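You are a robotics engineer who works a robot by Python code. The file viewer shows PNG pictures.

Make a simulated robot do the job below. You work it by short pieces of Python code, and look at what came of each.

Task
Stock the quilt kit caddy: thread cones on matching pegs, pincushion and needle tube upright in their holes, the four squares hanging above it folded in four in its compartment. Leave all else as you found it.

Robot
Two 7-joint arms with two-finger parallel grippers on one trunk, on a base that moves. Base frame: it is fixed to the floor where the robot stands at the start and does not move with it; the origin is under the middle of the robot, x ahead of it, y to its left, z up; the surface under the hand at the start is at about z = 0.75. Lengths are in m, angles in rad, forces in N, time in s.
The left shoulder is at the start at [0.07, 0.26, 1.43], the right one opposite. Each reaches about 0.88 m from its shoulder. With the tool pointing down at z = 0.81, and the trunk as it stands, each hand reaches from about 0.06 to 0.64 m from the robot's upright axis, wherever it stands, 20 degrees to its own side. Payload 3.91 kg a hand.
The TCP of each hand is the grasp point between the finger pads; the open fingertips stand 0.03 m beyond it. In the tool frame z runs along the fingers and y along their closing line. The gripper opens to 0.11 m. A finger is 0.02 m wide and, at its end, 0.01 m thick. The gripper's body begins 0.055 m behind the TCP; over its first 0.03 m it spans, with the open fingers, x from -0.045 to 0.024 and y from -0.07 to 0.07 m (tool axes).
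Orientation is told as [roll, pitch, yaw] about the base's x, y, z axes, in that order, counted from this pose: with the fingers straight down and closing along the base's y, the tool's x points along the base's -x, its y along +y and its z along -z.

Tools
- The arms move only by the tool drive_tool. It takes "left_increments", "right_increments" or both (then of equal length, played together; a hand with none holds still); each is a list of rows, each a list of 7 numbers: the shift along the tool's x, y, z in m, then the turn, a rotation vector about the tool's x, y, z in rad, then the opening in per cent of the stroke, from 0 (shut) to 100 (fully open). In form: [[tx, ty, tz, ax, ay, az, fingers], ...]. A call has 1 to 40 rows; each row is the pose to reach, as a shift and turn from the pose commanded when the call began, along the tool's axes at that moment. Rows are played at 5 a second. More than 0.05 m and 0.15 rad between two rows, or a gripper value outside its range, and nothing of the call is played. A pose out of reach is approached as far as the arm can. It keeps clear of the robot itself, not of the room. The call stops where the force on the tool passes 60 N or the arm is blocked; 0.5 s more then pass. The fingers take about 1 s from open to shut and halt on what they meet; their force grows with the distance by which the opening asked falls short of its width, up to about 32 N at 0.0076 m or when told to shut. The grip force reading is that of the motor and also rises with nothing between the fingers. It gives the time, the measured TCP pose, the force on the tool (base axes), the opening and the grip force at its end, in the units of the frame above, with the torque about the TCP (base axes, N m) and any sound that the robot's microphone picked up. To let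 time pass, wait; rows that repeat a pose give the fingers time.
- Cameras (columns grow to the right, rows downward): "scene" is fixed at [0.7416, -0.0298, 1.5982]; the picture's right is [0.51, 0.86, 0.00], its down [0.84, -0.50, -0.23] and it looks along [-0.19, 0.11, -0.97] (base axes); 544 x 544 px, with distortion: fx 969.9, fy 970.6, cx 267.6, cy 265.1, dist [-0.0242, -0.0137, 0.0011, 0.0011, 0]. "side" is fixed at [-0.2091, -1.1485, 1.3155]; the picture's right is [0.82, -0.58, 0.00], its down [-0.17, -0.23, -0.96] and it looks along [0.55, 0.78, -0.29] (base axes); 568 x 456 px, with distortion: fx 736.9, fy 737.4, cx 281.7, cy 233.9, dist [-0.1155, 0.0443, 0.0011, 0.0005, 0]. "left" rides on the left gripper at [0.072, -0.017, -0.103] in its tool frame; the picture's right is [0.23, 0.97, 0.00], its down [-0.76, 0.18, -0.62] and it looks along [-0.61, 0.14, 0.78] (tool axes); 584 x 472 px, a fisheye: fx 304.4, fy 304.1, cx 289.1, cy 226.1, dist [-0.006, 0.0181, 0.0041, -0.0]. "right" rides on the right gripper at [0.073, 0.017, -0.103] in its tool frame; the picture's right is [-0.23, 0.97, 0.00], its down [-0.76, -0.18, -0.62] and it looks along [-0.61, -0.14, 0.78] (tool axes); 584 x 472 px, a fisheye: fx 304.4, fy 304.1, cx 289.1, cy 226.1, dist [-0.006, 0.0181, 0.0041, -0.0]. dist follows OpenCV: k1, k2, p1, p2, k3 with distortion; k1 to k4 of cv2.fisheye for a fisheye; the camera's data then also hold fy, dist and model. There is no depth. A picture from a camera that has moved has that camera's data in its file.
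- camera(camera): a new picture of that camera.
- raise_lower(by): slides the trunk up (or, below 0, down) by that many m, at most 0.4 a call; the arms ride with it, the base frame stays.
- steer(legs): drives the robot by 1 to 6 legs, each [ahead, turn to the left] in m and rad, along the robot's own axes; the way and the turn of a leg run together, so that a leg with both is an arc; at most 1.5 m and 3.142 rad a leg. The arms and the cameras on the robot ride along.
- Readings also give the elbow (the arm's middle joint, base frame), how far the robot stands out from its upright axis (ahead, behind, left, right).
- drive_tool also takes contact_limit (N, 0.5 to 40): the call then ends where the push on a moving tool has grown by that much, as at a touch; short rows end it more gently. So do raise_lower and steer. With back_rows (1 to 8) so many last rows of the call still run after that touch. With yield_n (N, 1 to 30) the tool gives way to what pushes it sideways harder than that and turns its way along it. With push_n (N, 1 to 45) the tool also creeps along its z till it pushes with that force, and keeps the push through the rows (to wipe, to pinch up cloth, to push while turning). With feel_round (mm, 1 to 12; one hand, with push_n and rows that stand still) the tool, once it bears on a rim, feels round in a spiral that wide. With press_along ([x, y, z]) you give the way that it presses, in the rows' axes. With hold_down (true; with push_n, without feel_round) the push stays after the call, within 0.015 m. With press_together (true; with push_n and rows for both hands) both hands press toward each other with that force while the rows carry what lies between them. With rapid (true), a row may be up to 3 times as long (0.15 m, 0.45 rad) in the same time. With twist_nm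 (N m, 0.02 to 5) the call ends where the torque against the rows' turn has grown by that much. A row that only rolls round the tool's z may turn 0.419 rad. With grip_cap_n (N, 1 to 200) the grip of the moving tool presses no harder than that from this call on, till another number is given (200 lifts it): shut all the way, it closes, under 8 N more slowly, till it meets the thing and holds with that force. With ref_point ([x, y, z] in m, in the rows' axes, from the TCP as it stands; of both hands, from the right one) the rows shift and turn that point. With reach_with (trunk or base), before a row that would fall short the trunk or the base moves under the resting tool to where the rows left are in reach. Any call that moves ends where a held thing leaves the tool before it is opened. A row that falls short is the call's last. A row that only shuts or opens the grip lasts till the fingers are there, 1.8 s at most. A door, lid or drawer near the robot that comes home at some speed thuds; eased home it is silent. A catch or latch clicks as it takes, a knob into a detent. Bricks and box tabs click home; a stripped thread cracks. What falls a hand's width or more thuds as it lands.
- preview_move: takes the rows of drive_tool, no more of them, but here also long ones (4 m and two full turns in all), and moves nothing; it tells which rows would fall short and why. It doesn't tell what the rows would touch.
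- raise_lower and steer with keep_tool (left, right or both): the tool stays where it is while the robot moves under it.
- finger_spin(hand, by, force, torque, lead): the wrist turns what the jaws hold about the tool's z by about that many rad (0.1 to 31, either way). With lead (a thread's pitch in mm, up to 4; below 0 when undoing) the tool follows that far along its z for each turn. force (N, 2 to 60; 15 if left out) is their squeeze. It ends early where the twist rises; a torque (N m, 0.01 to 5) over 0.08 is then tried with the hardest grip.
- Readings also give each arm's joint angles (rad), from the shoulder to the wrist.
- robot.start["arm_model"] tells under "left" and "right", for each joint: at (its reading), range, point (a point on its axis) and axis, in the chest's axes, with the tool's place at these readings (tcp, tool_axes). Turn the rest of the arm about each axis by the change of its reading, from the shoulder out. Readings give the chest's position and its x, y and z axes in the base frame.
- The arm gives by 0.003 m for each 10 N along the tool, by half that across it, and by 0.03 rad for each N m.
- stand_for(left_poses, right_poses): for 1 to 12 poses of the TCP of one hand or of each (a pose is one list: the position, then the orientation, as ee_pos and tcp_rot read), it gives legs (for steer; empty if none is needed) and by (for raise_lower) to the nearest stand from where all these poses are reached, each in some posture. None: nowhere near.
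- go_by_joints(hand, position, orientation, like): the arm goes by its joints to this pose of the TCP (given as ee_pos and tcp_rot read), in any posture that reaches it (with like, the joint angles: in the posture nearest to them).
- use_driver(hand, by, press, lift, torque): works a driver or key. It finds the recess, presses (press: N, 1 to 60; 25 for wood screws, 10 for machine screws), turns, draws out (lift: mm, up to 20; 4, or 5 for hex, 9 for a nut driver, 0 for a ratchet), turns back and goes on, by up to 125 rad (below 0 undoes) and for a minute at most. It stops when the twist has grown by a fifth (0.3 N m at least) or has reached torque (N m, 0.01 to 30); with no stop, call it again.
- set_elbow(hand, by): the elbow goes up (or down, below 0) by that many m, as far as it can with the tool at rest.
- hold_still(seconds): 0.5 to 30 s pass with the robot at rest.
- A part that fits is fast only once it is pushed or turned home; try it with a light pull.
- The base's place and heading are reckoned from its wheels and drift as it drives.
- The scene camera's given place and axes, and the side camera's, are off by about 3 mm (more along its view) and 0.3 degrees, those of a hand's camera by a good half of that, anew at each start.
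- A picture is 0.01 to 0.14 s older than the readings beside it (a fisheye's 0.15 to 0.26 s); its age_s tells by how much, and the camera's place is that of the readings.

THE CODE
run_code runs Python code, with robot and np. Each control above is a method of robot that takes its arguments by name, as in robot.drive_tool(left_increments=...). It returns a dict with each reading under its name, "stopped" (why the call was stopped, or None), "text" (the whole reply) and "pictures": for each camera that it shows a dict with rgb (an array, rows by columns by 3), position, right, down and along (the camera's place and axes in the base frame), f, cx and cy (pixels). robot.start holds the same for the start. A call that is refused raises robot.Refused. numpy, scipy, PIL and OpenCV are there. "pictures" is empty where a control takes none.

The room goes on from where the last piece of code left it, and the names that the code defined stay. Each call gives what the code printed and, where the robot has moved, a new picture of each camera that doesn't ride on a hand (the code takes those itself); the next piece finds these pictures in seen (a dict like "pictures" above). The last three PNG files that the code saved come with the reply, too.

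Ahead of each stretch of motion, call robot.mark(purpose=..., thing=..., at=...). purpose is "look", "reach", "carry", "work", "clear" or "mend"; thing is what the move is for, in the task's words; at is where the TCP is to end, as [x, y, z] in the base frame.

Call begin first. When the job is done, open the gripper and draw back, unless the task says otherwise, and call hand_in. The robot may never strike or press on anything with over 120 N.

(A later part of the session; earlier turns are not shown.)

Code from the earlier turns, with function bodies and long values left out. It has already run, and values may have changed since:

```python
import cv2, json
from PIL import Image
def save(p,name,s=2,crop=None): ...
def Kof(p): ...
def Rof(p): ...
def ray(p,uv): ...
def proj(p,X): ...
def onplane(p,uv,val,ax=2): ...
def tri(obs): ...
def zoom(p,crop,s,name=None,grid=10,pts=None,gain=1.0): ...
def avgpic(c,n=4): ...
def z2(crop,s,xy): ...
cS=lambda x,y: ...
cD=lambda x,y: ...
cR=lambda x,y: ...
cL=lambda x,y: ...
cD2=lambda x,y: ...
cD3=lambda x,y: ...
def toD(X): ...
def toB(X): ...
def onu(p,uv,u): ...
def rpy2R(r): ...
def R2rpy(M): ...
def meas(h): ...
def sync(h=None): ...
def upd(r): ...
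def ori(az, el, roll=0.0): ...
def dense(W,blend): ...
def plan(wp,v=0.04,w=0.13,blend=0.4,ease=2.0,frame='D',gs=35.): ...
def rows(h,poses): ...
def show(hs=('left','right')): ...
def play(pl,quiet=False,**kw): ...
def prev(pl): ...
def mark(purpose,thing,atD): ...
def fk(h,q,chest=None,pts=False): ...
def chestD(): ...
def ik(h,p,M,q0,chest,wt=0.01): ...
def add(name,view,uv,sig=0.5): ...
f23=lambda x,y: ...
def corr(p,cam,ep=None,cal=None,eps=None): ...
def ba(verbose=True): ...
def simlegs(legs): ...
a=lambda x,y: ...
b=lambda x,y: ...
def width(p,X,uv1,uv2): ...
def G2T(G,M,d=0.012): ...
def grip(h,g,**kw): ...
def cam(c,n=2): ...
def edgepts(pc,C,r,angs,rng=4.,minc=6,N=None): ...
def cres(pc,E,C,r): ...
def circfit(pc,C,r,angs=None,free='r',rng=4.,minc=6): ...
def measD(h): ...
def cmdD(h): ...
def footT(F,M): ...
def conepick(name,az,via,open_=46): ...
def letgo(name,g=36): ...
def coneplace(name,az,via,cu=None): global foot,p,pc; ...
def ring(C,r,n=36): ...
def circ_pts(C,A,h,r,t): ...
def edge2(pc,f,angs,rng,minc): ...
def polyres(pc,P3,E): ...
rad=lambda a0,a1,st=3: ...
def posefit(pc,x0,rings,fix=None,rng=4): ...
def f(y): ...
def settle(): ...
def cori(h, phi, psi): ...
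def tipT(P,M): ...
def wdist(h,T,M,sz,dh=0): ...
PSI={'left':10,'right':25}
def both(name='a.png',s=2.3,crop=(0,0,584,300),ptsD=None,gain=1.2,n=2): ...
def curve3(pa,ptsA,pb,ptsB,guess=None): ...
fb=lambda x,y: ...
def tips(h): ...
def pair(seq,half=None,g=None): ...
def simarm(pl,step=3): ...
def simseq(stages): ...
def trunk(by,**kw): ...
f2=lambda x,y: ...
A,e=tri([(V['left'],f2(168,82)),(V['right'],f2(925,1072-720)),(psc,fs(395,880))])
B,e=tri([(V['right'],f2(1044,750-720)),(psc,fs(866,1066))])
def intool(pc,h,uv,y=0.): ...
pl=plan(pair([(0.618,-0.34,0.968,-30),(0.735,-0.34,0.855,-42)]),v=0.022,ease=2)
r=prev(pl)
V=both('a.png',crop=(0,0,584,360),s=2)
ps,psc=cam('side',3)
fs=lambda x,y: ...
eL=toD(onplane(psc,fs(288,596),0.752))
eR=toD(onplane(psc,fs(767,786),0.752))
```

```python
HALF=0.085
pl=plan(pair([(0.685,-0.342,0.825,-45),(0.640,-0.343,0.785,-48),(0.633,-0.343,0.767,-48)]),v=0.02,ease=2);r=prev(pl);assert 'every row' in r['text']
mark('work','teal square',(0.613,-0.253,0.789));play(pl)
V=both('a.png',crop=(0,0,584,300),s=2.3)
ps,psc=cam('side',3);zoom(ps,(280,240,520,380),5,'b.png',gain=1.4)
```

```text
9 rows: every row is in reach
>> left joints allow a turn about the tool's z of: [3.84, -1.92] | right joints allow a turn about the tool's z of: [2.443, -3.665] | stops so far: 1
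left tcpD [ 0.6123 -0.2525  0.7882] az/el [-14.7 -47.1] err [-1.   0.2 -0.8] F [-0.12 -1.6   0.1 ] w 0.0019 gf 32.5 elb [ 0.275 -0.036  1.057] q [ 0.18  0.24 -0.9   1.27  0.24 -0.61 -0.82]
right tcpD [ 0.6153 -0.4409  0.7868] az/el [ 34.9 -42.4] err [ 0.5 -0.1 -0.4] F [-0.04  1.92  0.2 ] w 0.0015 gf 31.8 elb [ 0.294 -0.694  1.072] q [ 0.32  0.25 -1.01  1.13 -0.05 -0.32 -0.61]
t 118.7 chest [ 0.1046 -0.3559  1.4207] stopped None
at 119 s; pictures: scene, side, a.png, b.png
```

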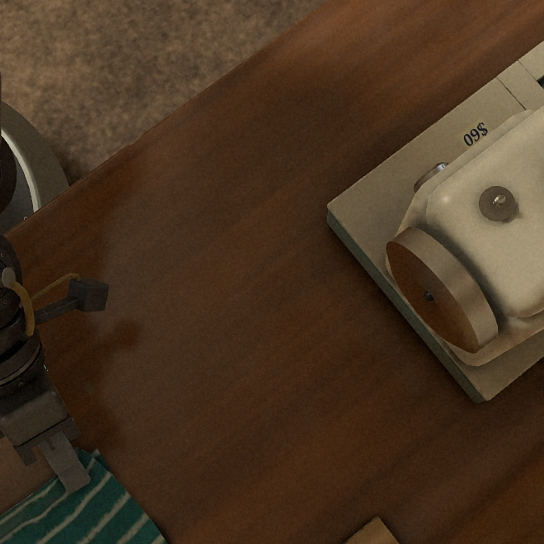

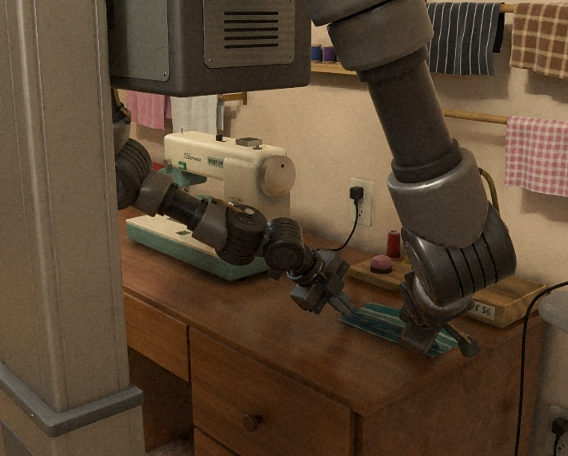

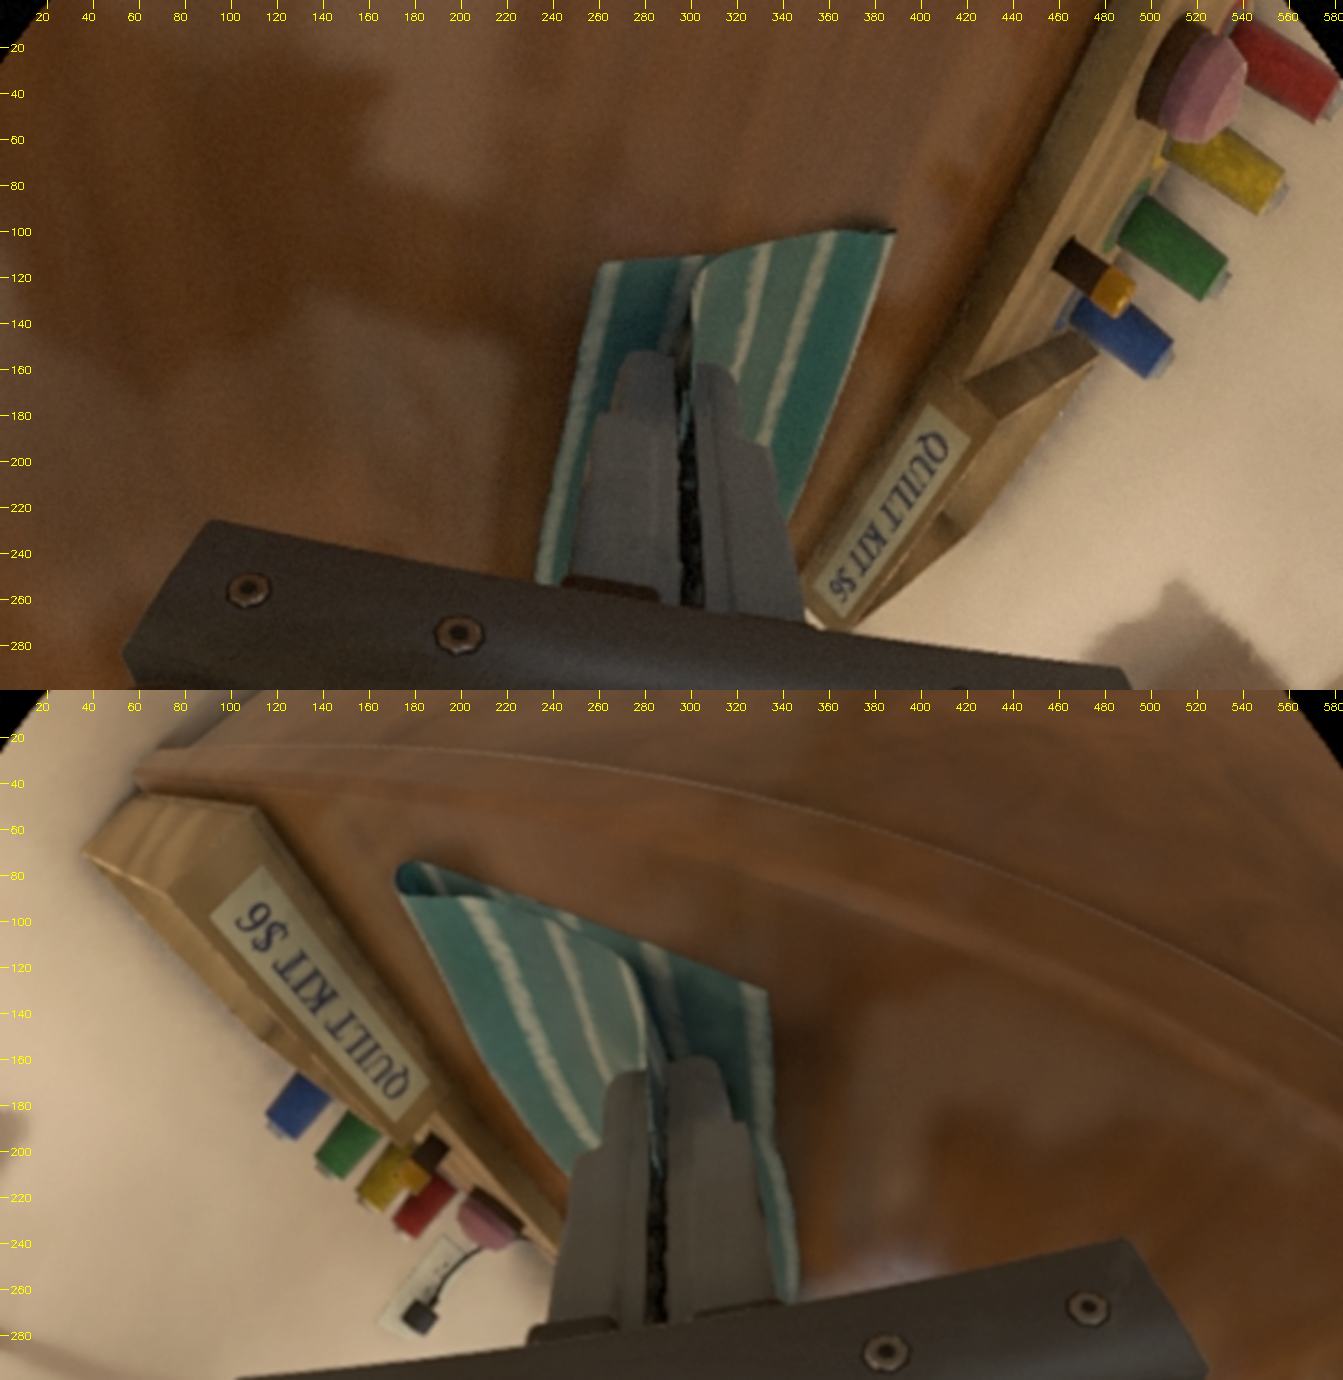

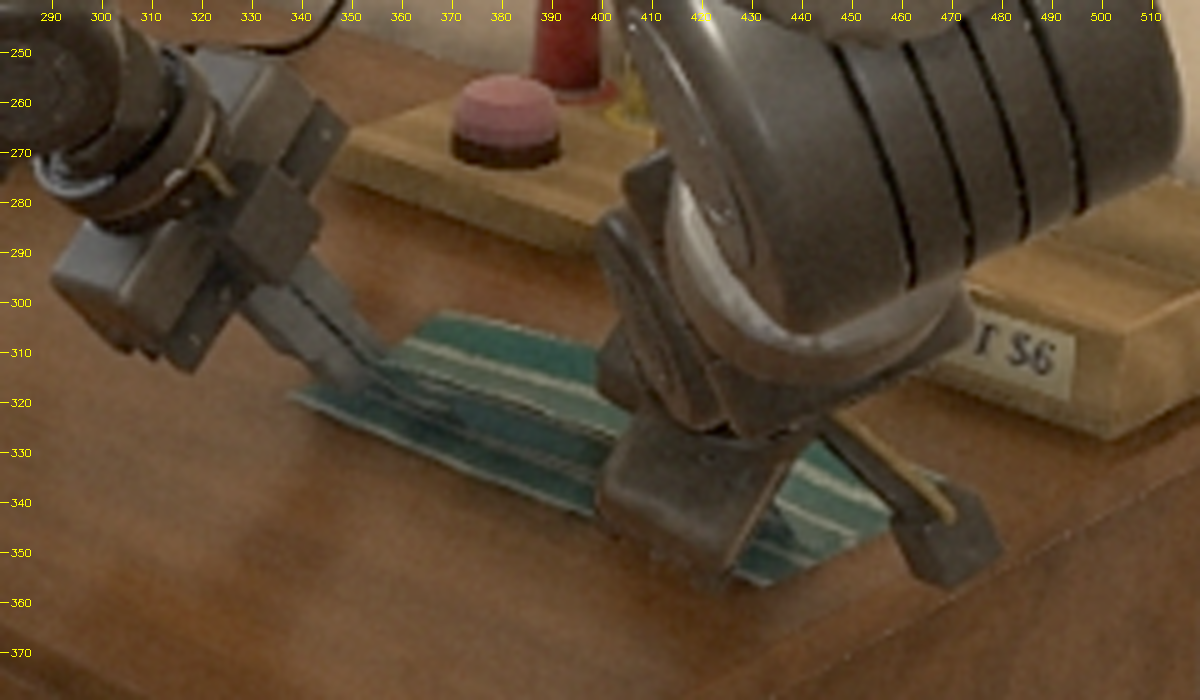

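```python
pS,pSc=cam('scene',4)
g=[(u,v,0.752) for u in np.arange(0.60,0.741,0.01) for v in (-0.22,)]
zoom(pS,(0,410,200,544),7,'a.png',gain=1.8,pts=proj(pSc,toB(g+[tips('left')])))
print(toD(onplane(V['left'],[f23(603,264),f23(897,231)],0.755)),toD(onplane(V['right'],[fb(767,990),fb(396,878)],0.755)))
```

```text
[[ 0.6166 -0.2264  0.755 ]
 [ 0.7222 -0.2299  0.755 ]] [[ 0.6106 -0.4625  0.755 ]
 [ 0.7246 -0.4594  0.755 ]]
at 119 s; pictures: a.png
```

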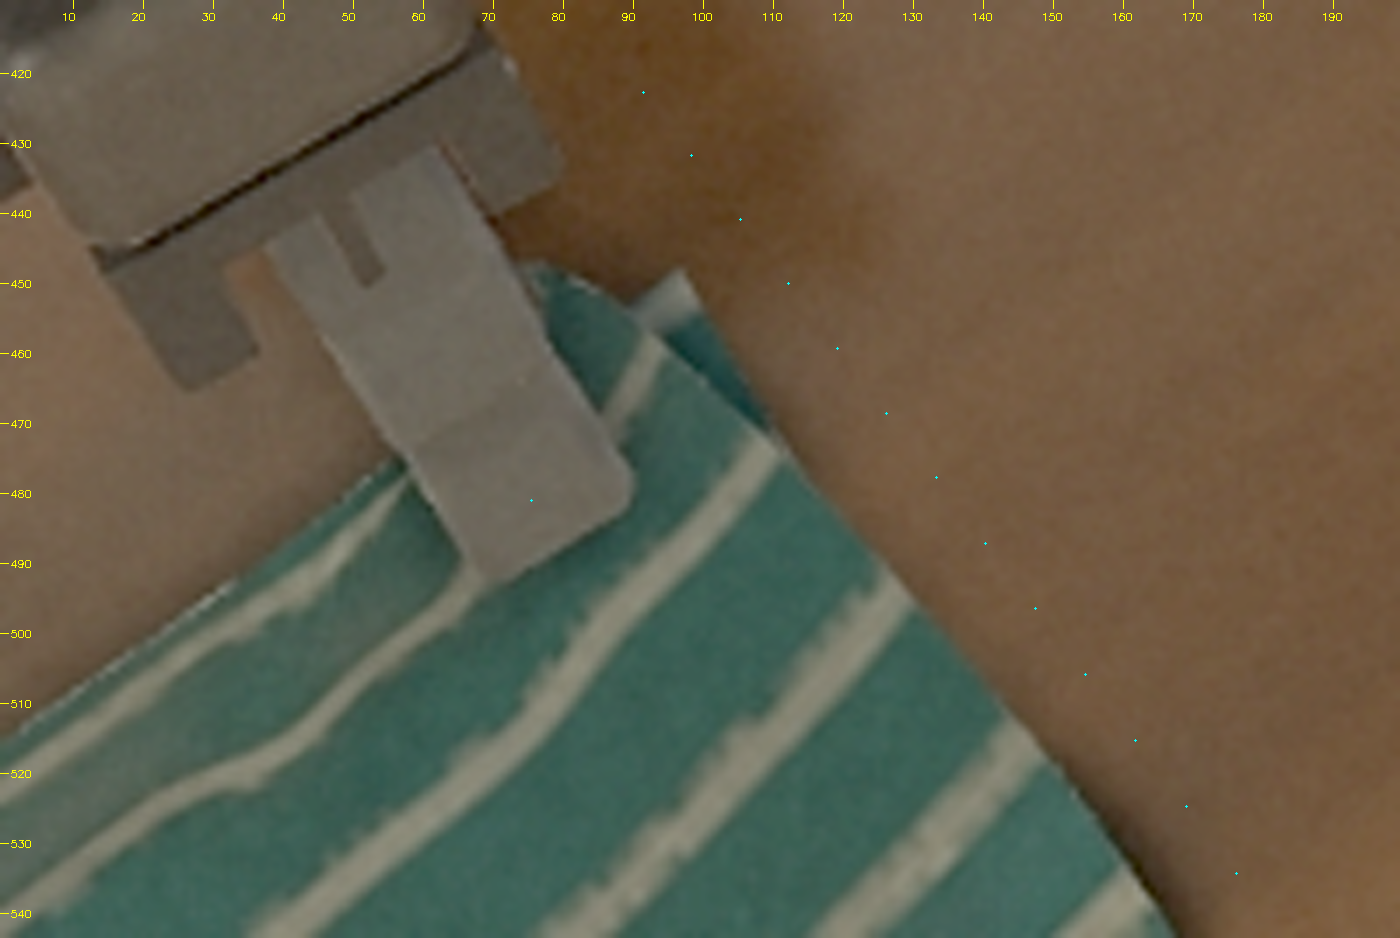

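```python
def release_fold(u,v,z,phi,nxt):
    wp=pair([(u,v,z+0.003,phi,None,12)])
    mark('clear',CLOTH,tipT((u-0.04,v+HALF,z+0.015),cori('left',phi,PSI['left'])))
    play(plan(wp,ease=0,gs=6.),quiet=True)
    wp=pair([(u-0.04,v,z+0.008,phi,HALF+0.004,14)])
    for h in wp: wp[h]+=nxt[h]
    pl=plan(wp,v=0.04,blend=[0.25]+[0.4]*5);r=prev(pl);assert 'every row' in r['text']
    return pl
CLOTH='teal square'
MV=ori(0,-90,0);ML=cori('left',-15,20)
nxt={'left':[((0.57,-0.22,0.90),cori('left',-40,14),25),((0.66,-0.17,1.17),ML,45)],'right':[((0.59,-0.445,0.85),cori('right',-62,15),25),((0.668,-0.441,0.915),MV,33)]}
pl=release_fold(0.633,-0.343,0.767,-48,nxt)
mark('reach',CLOTH,(0.668,-0.441,0.815));play(pl)
trunk(-0.10);show()
V=both('a.png',crop=(0,0,584,300),s=2.3)
ps,psc=cam('side',3);zoom(ps,(280,240,520,380),5,'b.png',gain=1.4)
```

```text
>> left joints allow a turn about the tool's z of: [3.84, -1.92] | right joints allow a turn about the tool's z of: [2.443, -3.665] | stops so far: 1
19 rows: every row is in reach
>> left joints allow a turn about the tool's z of: [2.269, -3.84] | right joints allow a turn about the tool's z of: [0.698, -5.934] | stops so far: 1
left tcpD [ 0.6592 -0.169   1.1695] az/el [-20.6 -13.9] err [-0.9  0.9 -0.5] F [-0.3   0.04  0.1 ] w 0.0479 gf 0.1 elb [0.308 0.14  1.152] q [ 0.32  0.76 -0.77  2.23  0.22 -0.82 -0.79]
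right tcpD [ 0.6675 -0.4409  0.9144] az/el [-26.7 -89.7] err [-0.5  0.  -0.6] F [-0.34  0.45  0.1 ] w 0.0369 gf 0.1 elb [ 0.373 -0.544  1.113] q [ 0.51 -0.19 -0.34  1.1   0.04 -1.64  0.31]
t 124.3 chest [ 0.1045 -0.3555  1.42  ] stopped None
left tcpD [ 0.6597 -0.1694  1.0699] az/el [-20.6 -13.9] err [-0.3  0.6 -0.1] F [-0.26  0.34  0.6 ] w 0.0479 gf 0.0 elb [0.309 0.14  1.052] q [ 0.32  0.76 -0.78  2.23  0.21 -0.82 -0.78]
right tcpD [ 0.6683 -0.441   0.8151] az/el [-56.4 -89.8] err [0.3 0.  0.1] F [-0.09  0.11  0.  ] w 0.0369 gf 0.1 elb [ 0.375 -0.544  1.013] q [ 0.52 -0.2  -0.34  1.09  0.04 -1.64  0.31]
t 126.2 chest [ 0.1044 -0.3559  1.3198] stopped None
at 126 s; pictures: scene, side, a.png, b.png
```

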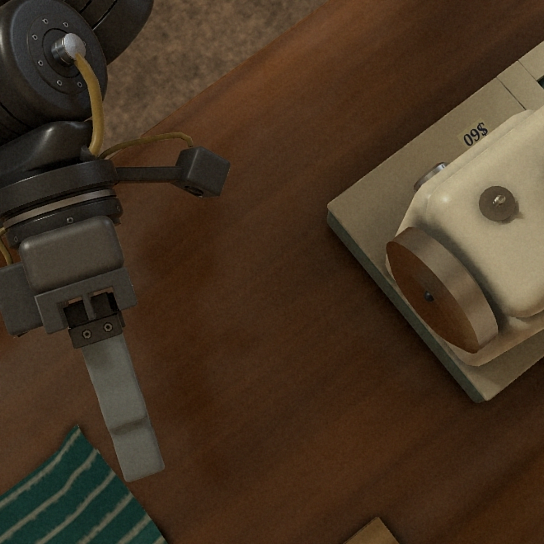

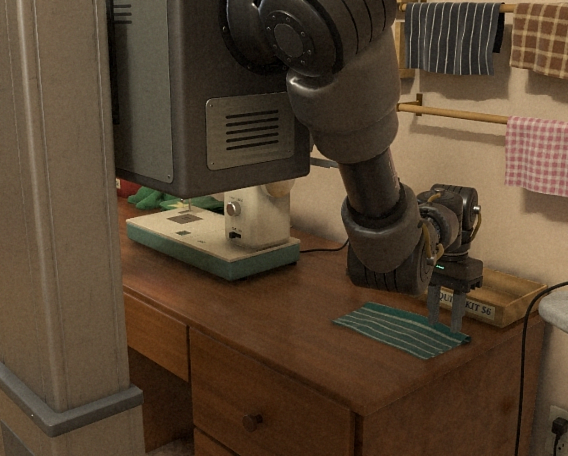

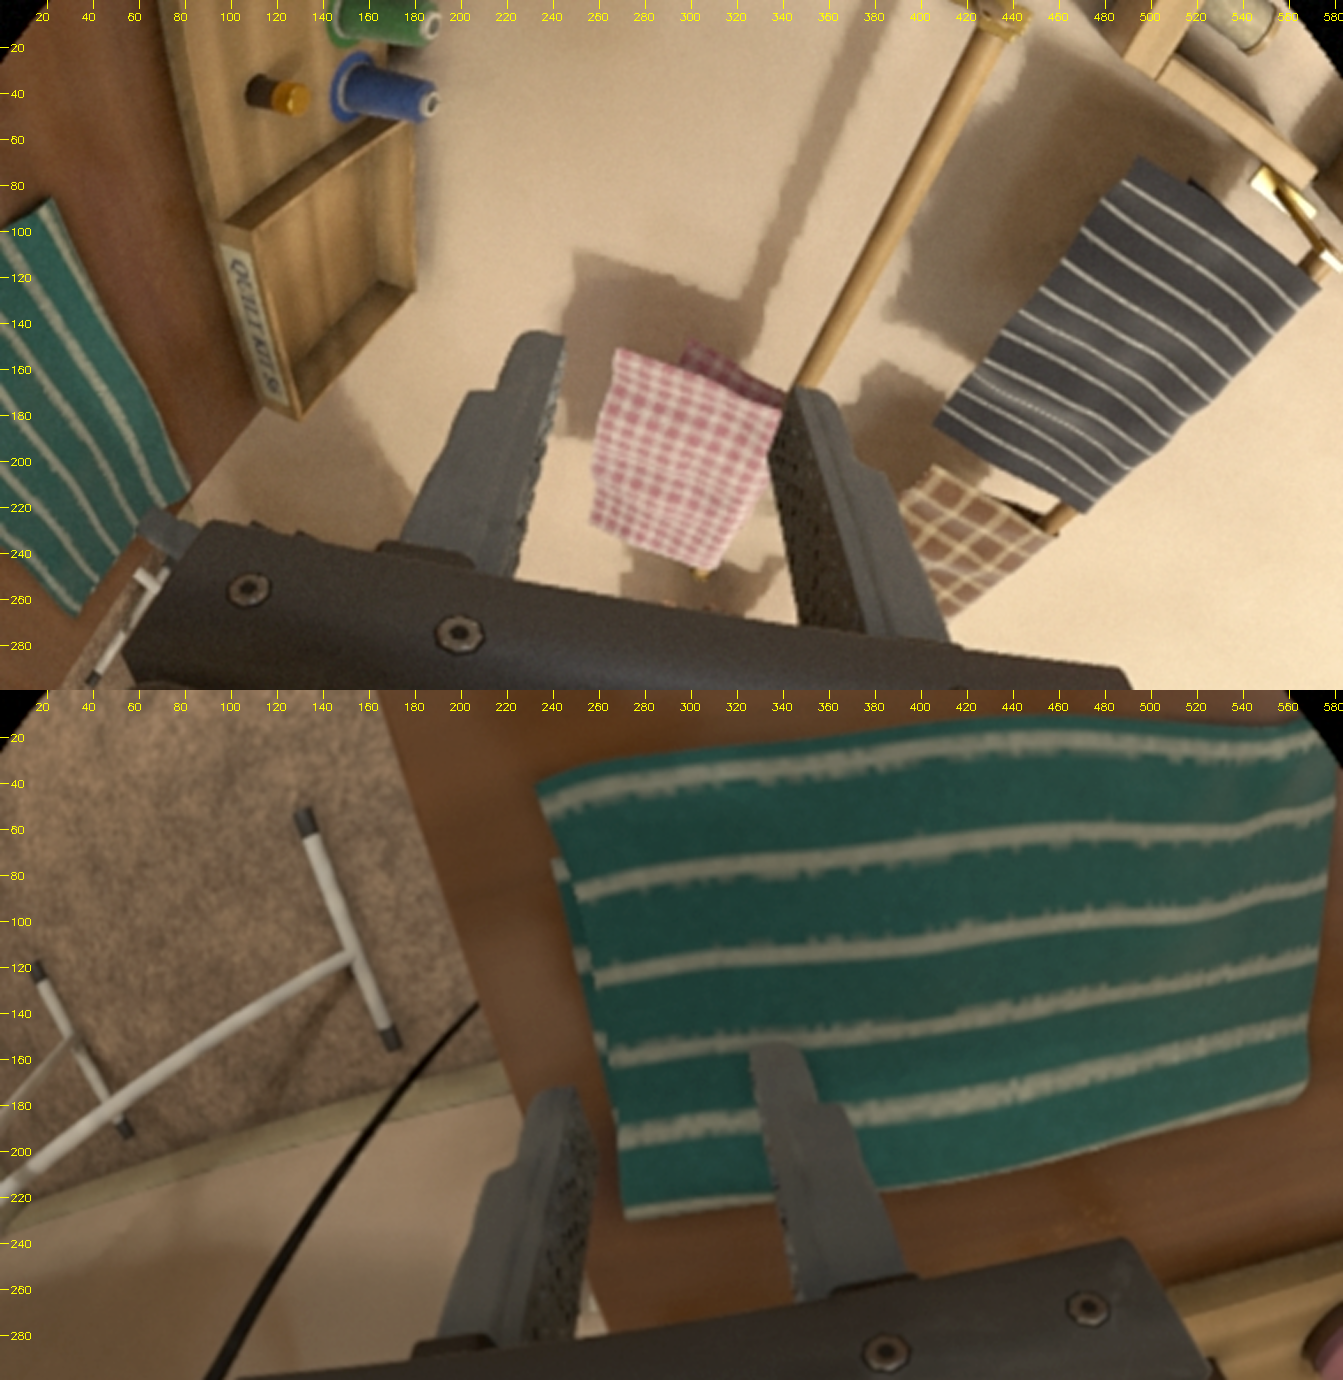

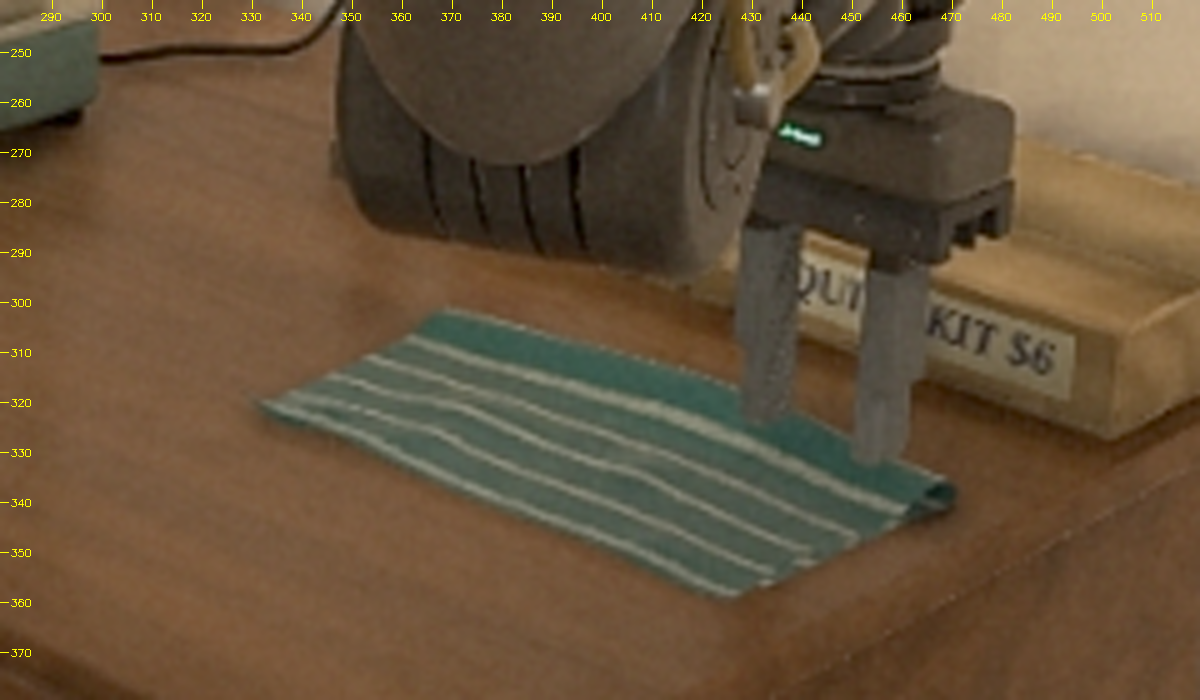

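```python
def topview(pc,u0,u1,v0,v1,z,res=0.0004,gain=1.4,name=None):
    us=np.arange(u1,u0,-res);vs=np.arange(v1,v0,-res);U,Vv=np.meshgrid(us,vs,indexing='ij')
    Q=proj(pc,toB(np.c_[U.ravel(),Vv.ravel(),np.full(U.size,z)])).reshape(*U.shape,2).astype(np.float32)
    im=cv2.remap(pc['rgb'],Q[...,0],Q[...,1],cv2.INTER_CUBIC);im=np.clip(255*(im/255.)**(1/gain),0,255).astype(np.uint8)
    for u in np.arange(np.ceil(u0*50)/50,u1,0.02):
        y=int((u1-u)/res);cv2.line(im,(0,y),(10,y),(255,255,0),1);cv2.putText(im,'%.2f'%u,(12,y+4),0,0.4,(255,255,0),1)
        for v in np.arange(np.ceil(v0*50)/50,v1,0.02): cv2.circle(im,(int((v1-v)/res),y),1,(255,255,0),-1)
    for v in np.arange(np.ceil(v0*50)/50,v1,0.02):
        x=int((v1-v)/res);cv2.line(im,(x,0),(x,10),(255,255,0),1);cv2.putText(im,'%.2f'%v,(x-18,22),0,0.4,(255,255,0),1)
    if name: Image.fromarray(im).save(name)
    return im
pS,pSc=cam('scene',3)
Image.fromarray(np.vstack([topview(c_,0.57,0.75,-0.50,-0.20,0.754,res=0.00033) for c_ in (V['right'],pSc,psc)])).save('a.png')
```

```text
at 126 s; pictures: a.png
```

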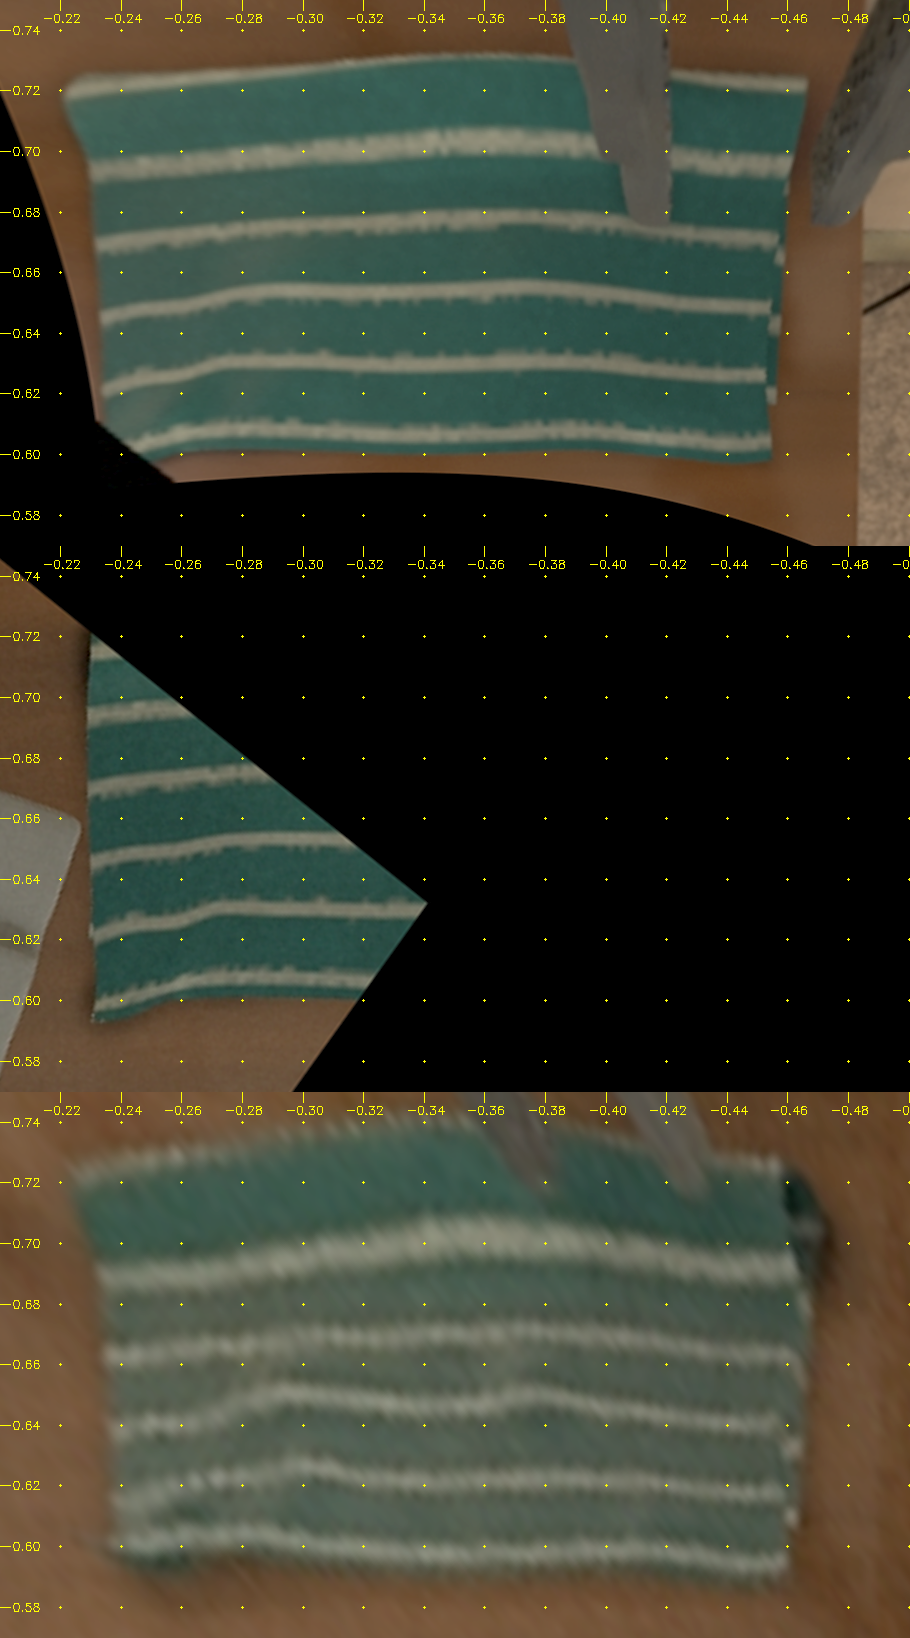

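```python
mark('mend',CLOTH,(0.696,-0.345,0.783))
play(plan({'right':[((0.676,-0.38,0.81),MV,80),((0.677,-0.345,0.792),MV,100)]},v=0.035),quiet=True)
play(plan({'right':[((0.677,-0.345,0.778),MV,100)]},v=0.002,ease=0),contact_limit=1.5)
p,M=cmdD('right')
play(plan({'right':[(p+[0.019,0,0],MV,100)]},v=0.003,ease=0),push_n=2)
pr,prc=cam('right');pS,pSc=cam('scene',3)
Image.fromarray(np.vstack([topview(c_,0.57,0.75,-0.50,-0.20,0.754,res=0.00033) for c_ in (prc,pSc)])).save('a.png')
```

```text
>> right joints allow a turn about the tool's z of: [0.0, -4.189] | stops so far: 1
>> right hand out of reach, approached as far as the arm can: row 6 (row 6: the arm would meet the robot's body; short by 0.003 m and 0.0 rad) | right joints allow a turn about the tool's z of: [0.0, -0.524] | stops so far: 1
right tcpD [ 0.6777 -0.3451  0.7839] az/el [-135.1  -89.8] err [0. 0. 0.] F [-0.28  0.14  0.2 ] w 0.1098 gf 0.0 elb [ 0.452 -0.497  1.105] q [ 0.85 -0.32 -0.53  0.37 -0.57 -1.19  1.08]
t 130.7 chest [ 0.1047 -0.3556  1.319 ] stopped None
>> right hand out of reach, approached as far as the arm can: row 1 (row 1: the arm would meet the robot's body; short by 0.002 m and 0.0 rad) | right joints allow a turn about the tool's z of: [0.175, -0.873] | stops so far: 1
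right tcpD [ 0.6776 -0.3451  0.7834] az/el [-153.5  -89.7] err [0. 0. 0.] F [-0.01 -0.1   0.  ] w 0.1098 gf 0.1 elb [ 0.456 -0.495  1.111] q [ 0.87 -0.32 -0.55  0.33 -0.58 -1.16  1.09]
t 131.3 chest [ 0.1047 -0.3556  1.3196] stopped None
at 131 s; pictures: scene, side, a.png
```

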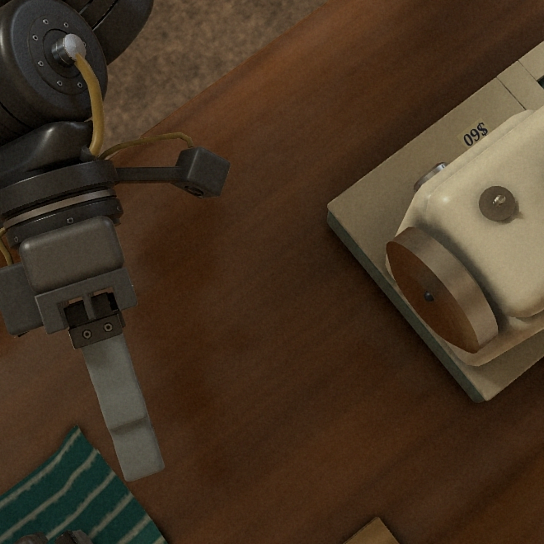

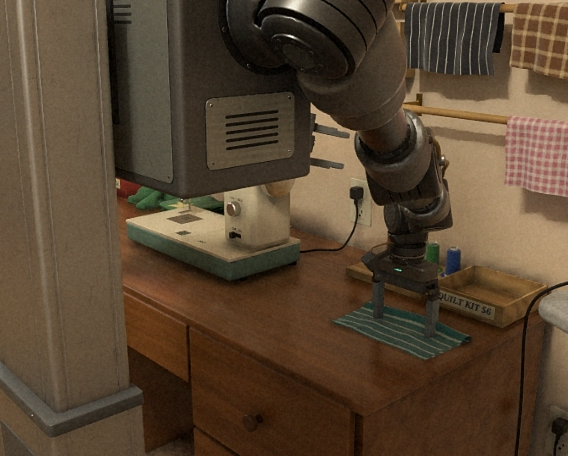

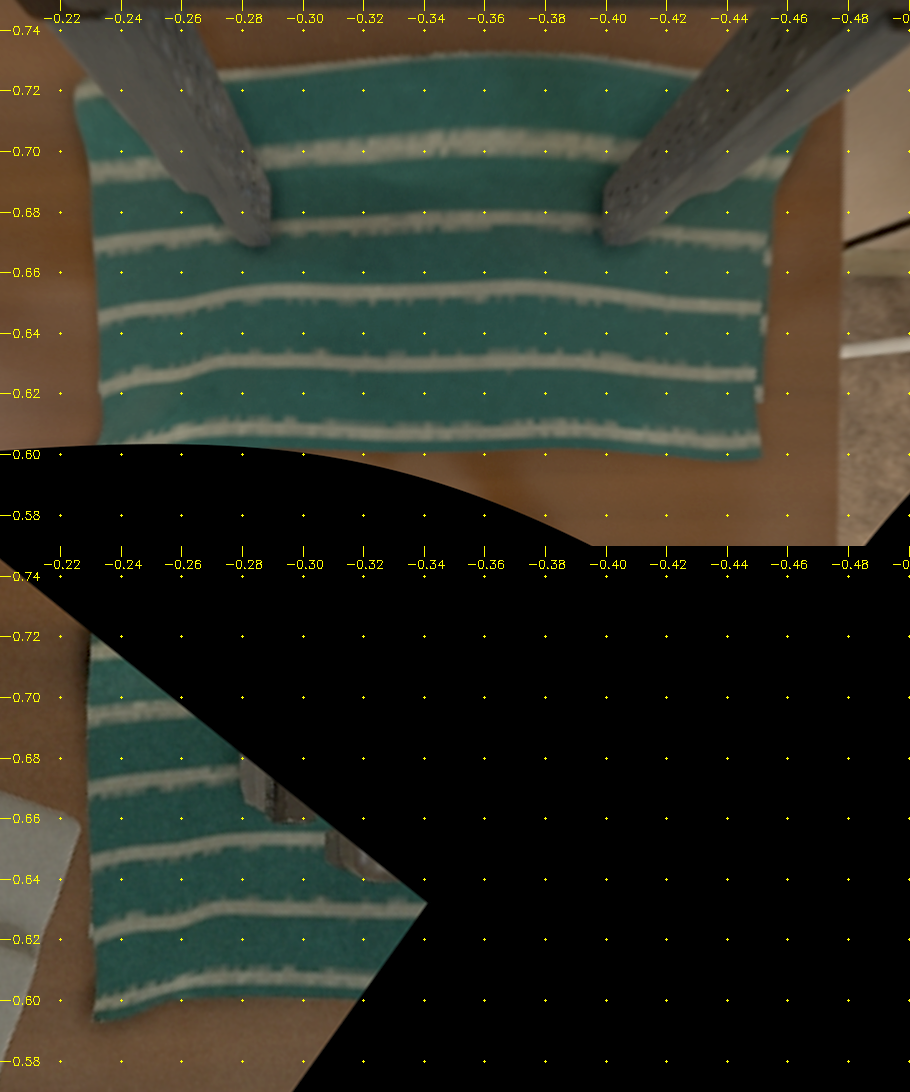

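```python
mark('mend',CLOTH,(0.696,-0.345,0.783))
trunk(-0.09,keep_tool='right');show()
p,M=measD('right')
pl=plan({'right':[((0.677,-0.345,0.779),MV,100),((0.697,-0.345,0.779),MV,100)]},v=0.003,ease=0,blend=0);r=prev(pl)
if 'every row' in r['text']:
    play(plan({'right':[((0.677,-0.345,0.778),MV,100)]},v=0.0015,ease=0),contact_limit=1.5)
    p,M=cmdD('right')
    play(plan({'right':[(p+[0.019,0,0],MV,100)]},v=0.003,ease=0),push_n=2)
    pr,prc=cam('right');pS,pSc=cam('scene',3)
    Image.fromarray(np.vstack([topview(c_,0.57,0.75,-0.50,-0.20,0.754,res=0.00033) for c_ in (prc,pSc)])).save('a.png')
```

```text
left tcpD [ 0.6595 -0.1698  0.9793] az/el [-20.6 -13.9] err [0. 0. 0.] F [0.04 0.3  0.4 ] w 0.0479 gf 0.0 elb [0.308 0.14  0.962] q [ 0.32  0.76 -0.78  2.23  0.22 -0.82 -0.79]
right tcpD [ 0.6784 -0.3449  0.7837] az/el [-135.1  -89.8] err [0. 0. 0.] F [ 0.01  0.1  -0.3 ] w 0.1098 gf 0.0 elb [ 0.453 -0.508  1.011] q [ 0.83 -0.31 -0.3   0.68 -1.05 -1.54  1.44]
t 133.3 chest [ 0.1047 -0.3557  1.2299] stopped None
9 rows: every row is in reach
>> right joints allow a turn about the tool's z of: [0.0, -5.934] | stops so far: 1 | stopped in row 3 (right hand): the force on the tool changed by as much as was asked; the commanded pose now lies on the row's line, as far along as the tool got
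right tcpD [ 0.6781 -0.3447  0.7821] az/el [-153.5  -89.7] err [0. 0. 0.] F [-0.09  0.11  0.5 ] w 0.1098 gf 0.0 elb [ 0.453 -0.508  1.011] q [ 0.83 -0.3  -0.31  0.68 -1.04 -1.54  1.43]
t 134.5 chest [ 0.1046 -0.3557  1.23  ] stopped stopped in row 3 (right hand): the force on the tool changed by as much as was asked; the commanded pose now lies on the row's line, as far along as the tool got
>> right joints allow a turn about the tool's z of: [0.349, -4.538] | stops so far: 1
right tcpD [ 0.6962 -0.3456  0.782 ] az/el [ 89.9 -89.9] err [0. 0. 0.] F [-0.5   0.07  1.2 ] w 0.1098 gf 0.0 elb [ 0.466 -0.508  1.029] q [ 0.9  -0.3  -0.35  0.57 -0.92 -1.45  1.33]
t 136.3 chest [ 0.1042 -0.3557  1.2301] stopped None
at 137 s; pictures: scene, side, a.png
```

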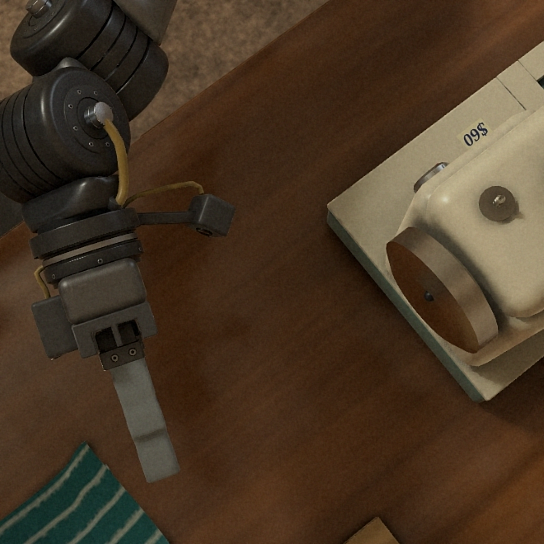

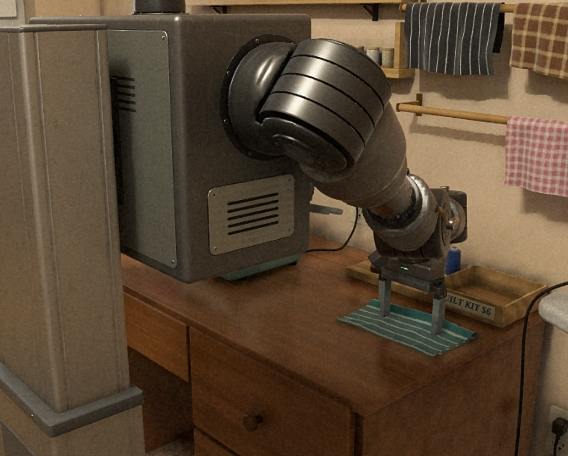

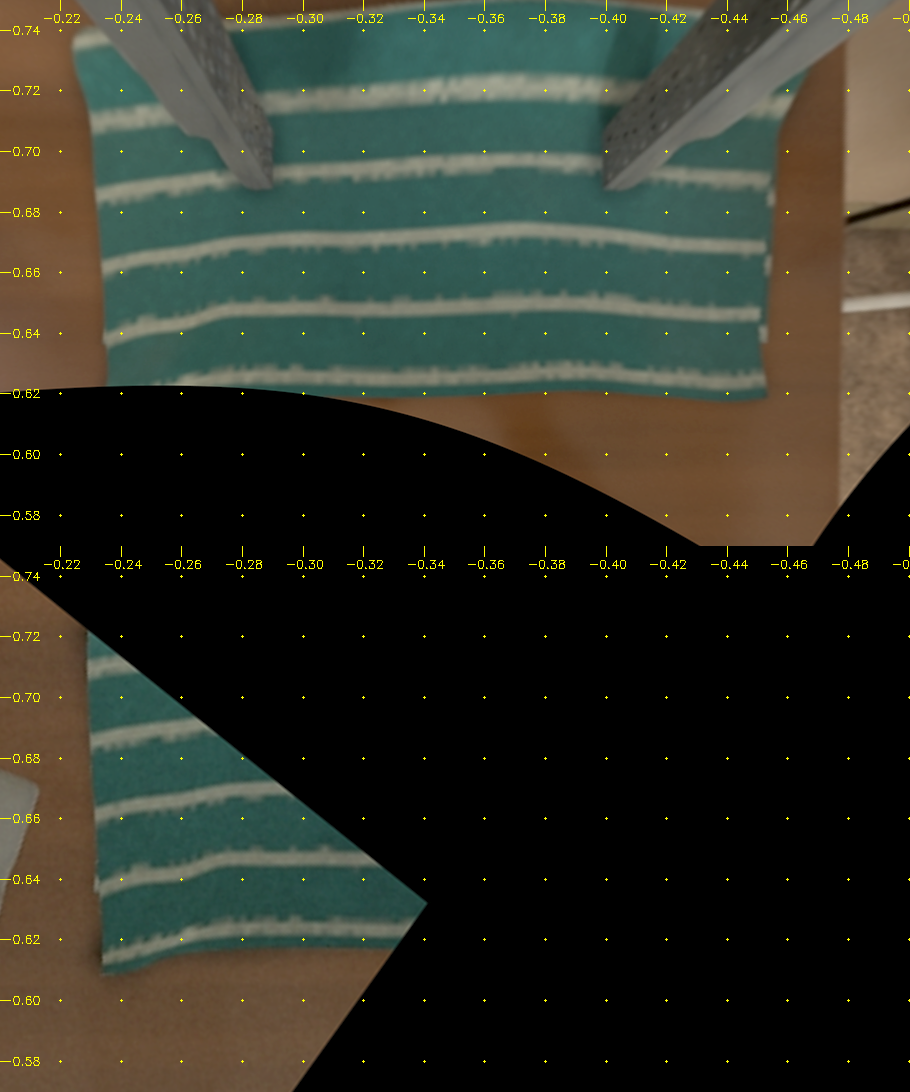

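```python
MP=ori(0,-62,0)
def cT(P,M): return np.array(P,float)-0.03*M[:,2]-0.009*M[:,0]
PC={'left':np.array([0.623,-0.256,0.751]),'right':np.array([0.625,-0.429,0.751])}
pr_,Mr=cmdD('right')
wp={'left':[((0.63,-0.21,0.90),ori(-10,-42,45),35),(cT(PC['left']+[0,0,0.008],MP),MP,24)],
    'right':[(pr_+[-0.01,-0.01,0.04],ori(0,-82,0),70),(cT(PC['right']+[0,0,0.008],MP),MP,24)]}
pl=plan(wp,v=0.04);r=prev(pl);simarm(pl,4)
wp2={h:wp[h]+[(cT(PC[h],MP),MP,24),(cT(PC[h]+[0.03,0,0.06],MP),MP,0),(cT(PC[h]+[0.10,0,0.095],MP),MP,0)] for h in wp}
r=prev(plan(wp2,v=0.04,blend=0))
```

```text
17 rows: right hand would fall short: row 11, 12, 13, 14, 15, 16, 17 (row 11: the arm would meet the robot's body; short by 0.01 m and 0.035 rad; another posture of the arm reaches the last pose; with reach_with the robot looks for a place from which the rows are in reach)
left 3 tcp [ 0.647 -0.186  0.947] wr [ 0.48  -0.145  1.026] el [0.31 0.09 0.92] [ 0.29  0.6  -0.77  2.24  0.32 -1.11 -0.69] 0.0
left 7 tcp [ 0.633 -0.209  0.901] wr [ 0.488 -0.187  1.022] el [0.34 0.06 0.92] [ 0.41  0.51 -0.98  2.17  0.6  -1.41 -0.44] 0.0
left 11 tcp [ 0.624 -0.232  0.846] wr [ 0.504 -0.227  0.994] el [0.36 0.02 0.92] [ 0.47  0.41 -1.11  2.02  0.75 -1.55 -0.04] 0.0
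left 15 tcp [ 0.617 -0.254  0.793] wr [ 0.526 -0.255  0.96 ] el [ 0.34 -0.04  0.89] [ 0.38  0.23 -0.99  1.83  0.89 -1.59  0.12] 0.0
left 16 tcp [ 0.617 -0.256  0.79 ] wr [ 0.528 -0.256  0.957] el [ 0.34 -0.05  0.89] [ 0.37  0.22 -0.97  1.81  0.9  -1.59  0.12] 0.0
right 3 tcp [ 0.692 -0.35   0.798] wr [ 0.681 -0.35   0.988] el [ 0.45 -0.51  1.  ] [ 0.8  -0.3  -0.29  0.79 -0.99 -1.58  1.36] 0.0
right 7 tcp [ 0.682 -0.36   0.815] wr [ 0.654 -0.36   1.002] el [ 0.42 -0.51  0.97] [ 0.7  -0.3  -0.23  1.02 -1.11 -1.7   1.42] 0.0
right 11 tcp [ 0.654 -0.391  0.806] wr [ 0.596 -0.391  0.987] el [ 0.38 -0.54  0.93] [ 0.52 -0.22 -0.29  1.36 -1.2  -1.71  1.49] 0.0
right 15 tcp [ 0.621 -0.427  0.791] wr [ 0.534 -0.427  0.96 ] el [ 0.35 -0.61  0.9 ] [ 0.43  0.01 -0.53  1.63 -1.17 -1.57  1.67] 0.0
right 16 tcp [ 0.619 -0.429  0.79 ] wr [ 0.53  -0.429  0.957] el [ 0.34 -0.62  0.9 ] [ 0.43  0.03 -0.56  1.64 -1.16 -1.56  1.69] 0.0
21 rows: right hand would fall short: row 11, 12, 13, 14, 15, 16, 17, 18, 19 (row 11: the arm would meet the robot's body; short by 0.012 m and 0.035 rad; another posture of the arm reaches the last pose; with reach_with the robot looks for a place from which the rows are in reach)
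at 137 s; pictures: scene, side
```

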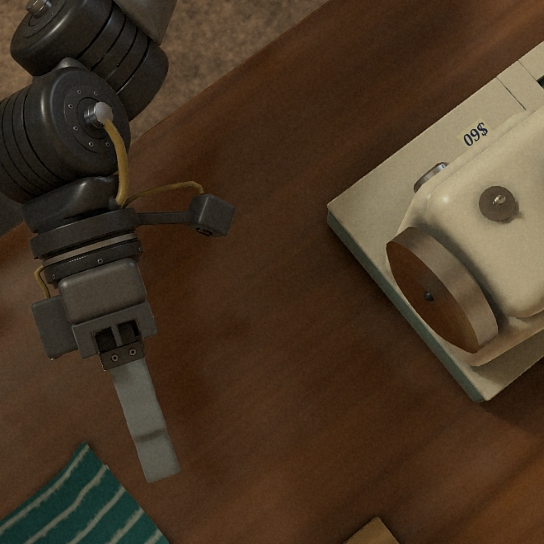

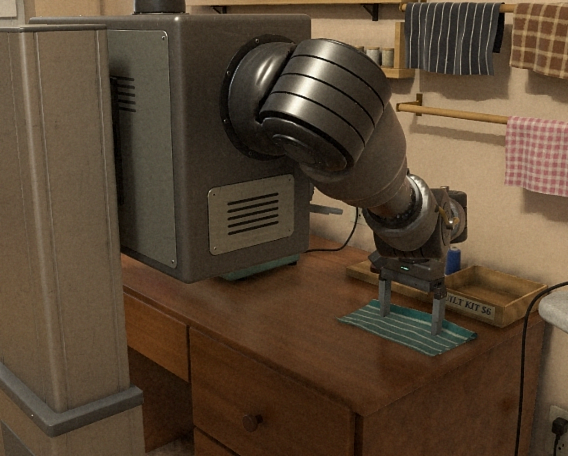

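```python
for el,azz in ((-52,10),(-55,15)):
    MPs={'left':ori(-azz,el,0),'right':ori(azz,el,0)}
    wp={'left':[((0.63,-0.21,0.90),ori(-15,-36,45),35),(cT(PC['left']+[0,0,0.008],MPs['left']),MPs['left'],24)],
        'right':[(pr_+[-0.012,-0.02,0.04],ori(5,-76,0),70),(cT(PC['right']+[0,0,0.008],MPs['right']),MPs['right'],24)]}
    pl=plan(wp,v=0.04);r=prev(pl);simarm(pl,8)
    wp2={h:wp[h]+[(cT(PC[h],MPs[h]),MPs[h],24),(cT(PC[h]+[0.03,0,0.06],MPs[h]),MPs[h],0),(cT(PC[h]+[0.10,0,0.095],MPs[h]),MPs[h],0)] for h in wp}
    r=prev(plan(wp2,v=0.04,blend=0))
```

```text
16 rows: every row is in reach
left 7 tcp [ 0.63  -0.212  0.894] wr [ 0.48  -0.176  1.005] el [0.3  0.05 0.9 ] [ 0.25  0.48 -0.74  2.17  0.21 -1.25 -0.25] 0.0
left 15 tcp [ 0.612 -0.254  0.788] wr [ 0.497 -0.234  0.938] el [ 0.27 -0.05  0.86] [ 0.16  0.19 -0.73  1.91  0.58 -1.31  0.05] 0.0
right 7 tcp [ 0.677 -0.371  0.815] wr [ 0.627 -0.377  0.998] el [ 0.41 -0.53  0.95] [ 0.63 -0.24 -0.3   1.2  -1.18 -1.64  1.42] 0.0
right 15 tcp [ 0.614 -0.431  0.788] wr [ 0.499 -0.451  0.938] el [ 0.38 -0.73  0.94] [ 0.61  0.34 -1.12  1.79 -0.65 -1.29  1.62] 0.0
20 rows: every row is in reach
15 rows: every row is in reach
left 7 tcp [ 0.629 -0.214  0.888] wr [ 0.482 -0.179  1.003] el [0.29 0.04 0.89] [ 0.23  0.44 -0.68  2.16  0.09 -1.27 -0.16] 0.0
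left 14 tcp [ 0.614 -0.253  0.789] wr [ 0.508 -0.225  0.944] el [ 0.25 -0.08  0.86] [ 0.1   0.09 -0.5   1.91  0.23 -1.36  0.07] 0.0
right 7 tcp [ 0.675 -0.374  0.815] wr [ 0.622 -0.381  0.997] el [ 0.4  -0.53  0.95] [ 0.61 -0.23 -0.3   1.22 -1.2  -1.64  1.42] 0.0
right 14 tcp [ 0.616 -0.432  0.789] wr [ 0.51  -0.46   0.944] el [ 0.36 -0.71  0.91] [ 0.5   0.27 -0.87  1.77 -0.82 -1.28  1.46] 0.0
19 rows: every row is in reach
at 137 s; pictures: scene, side
```

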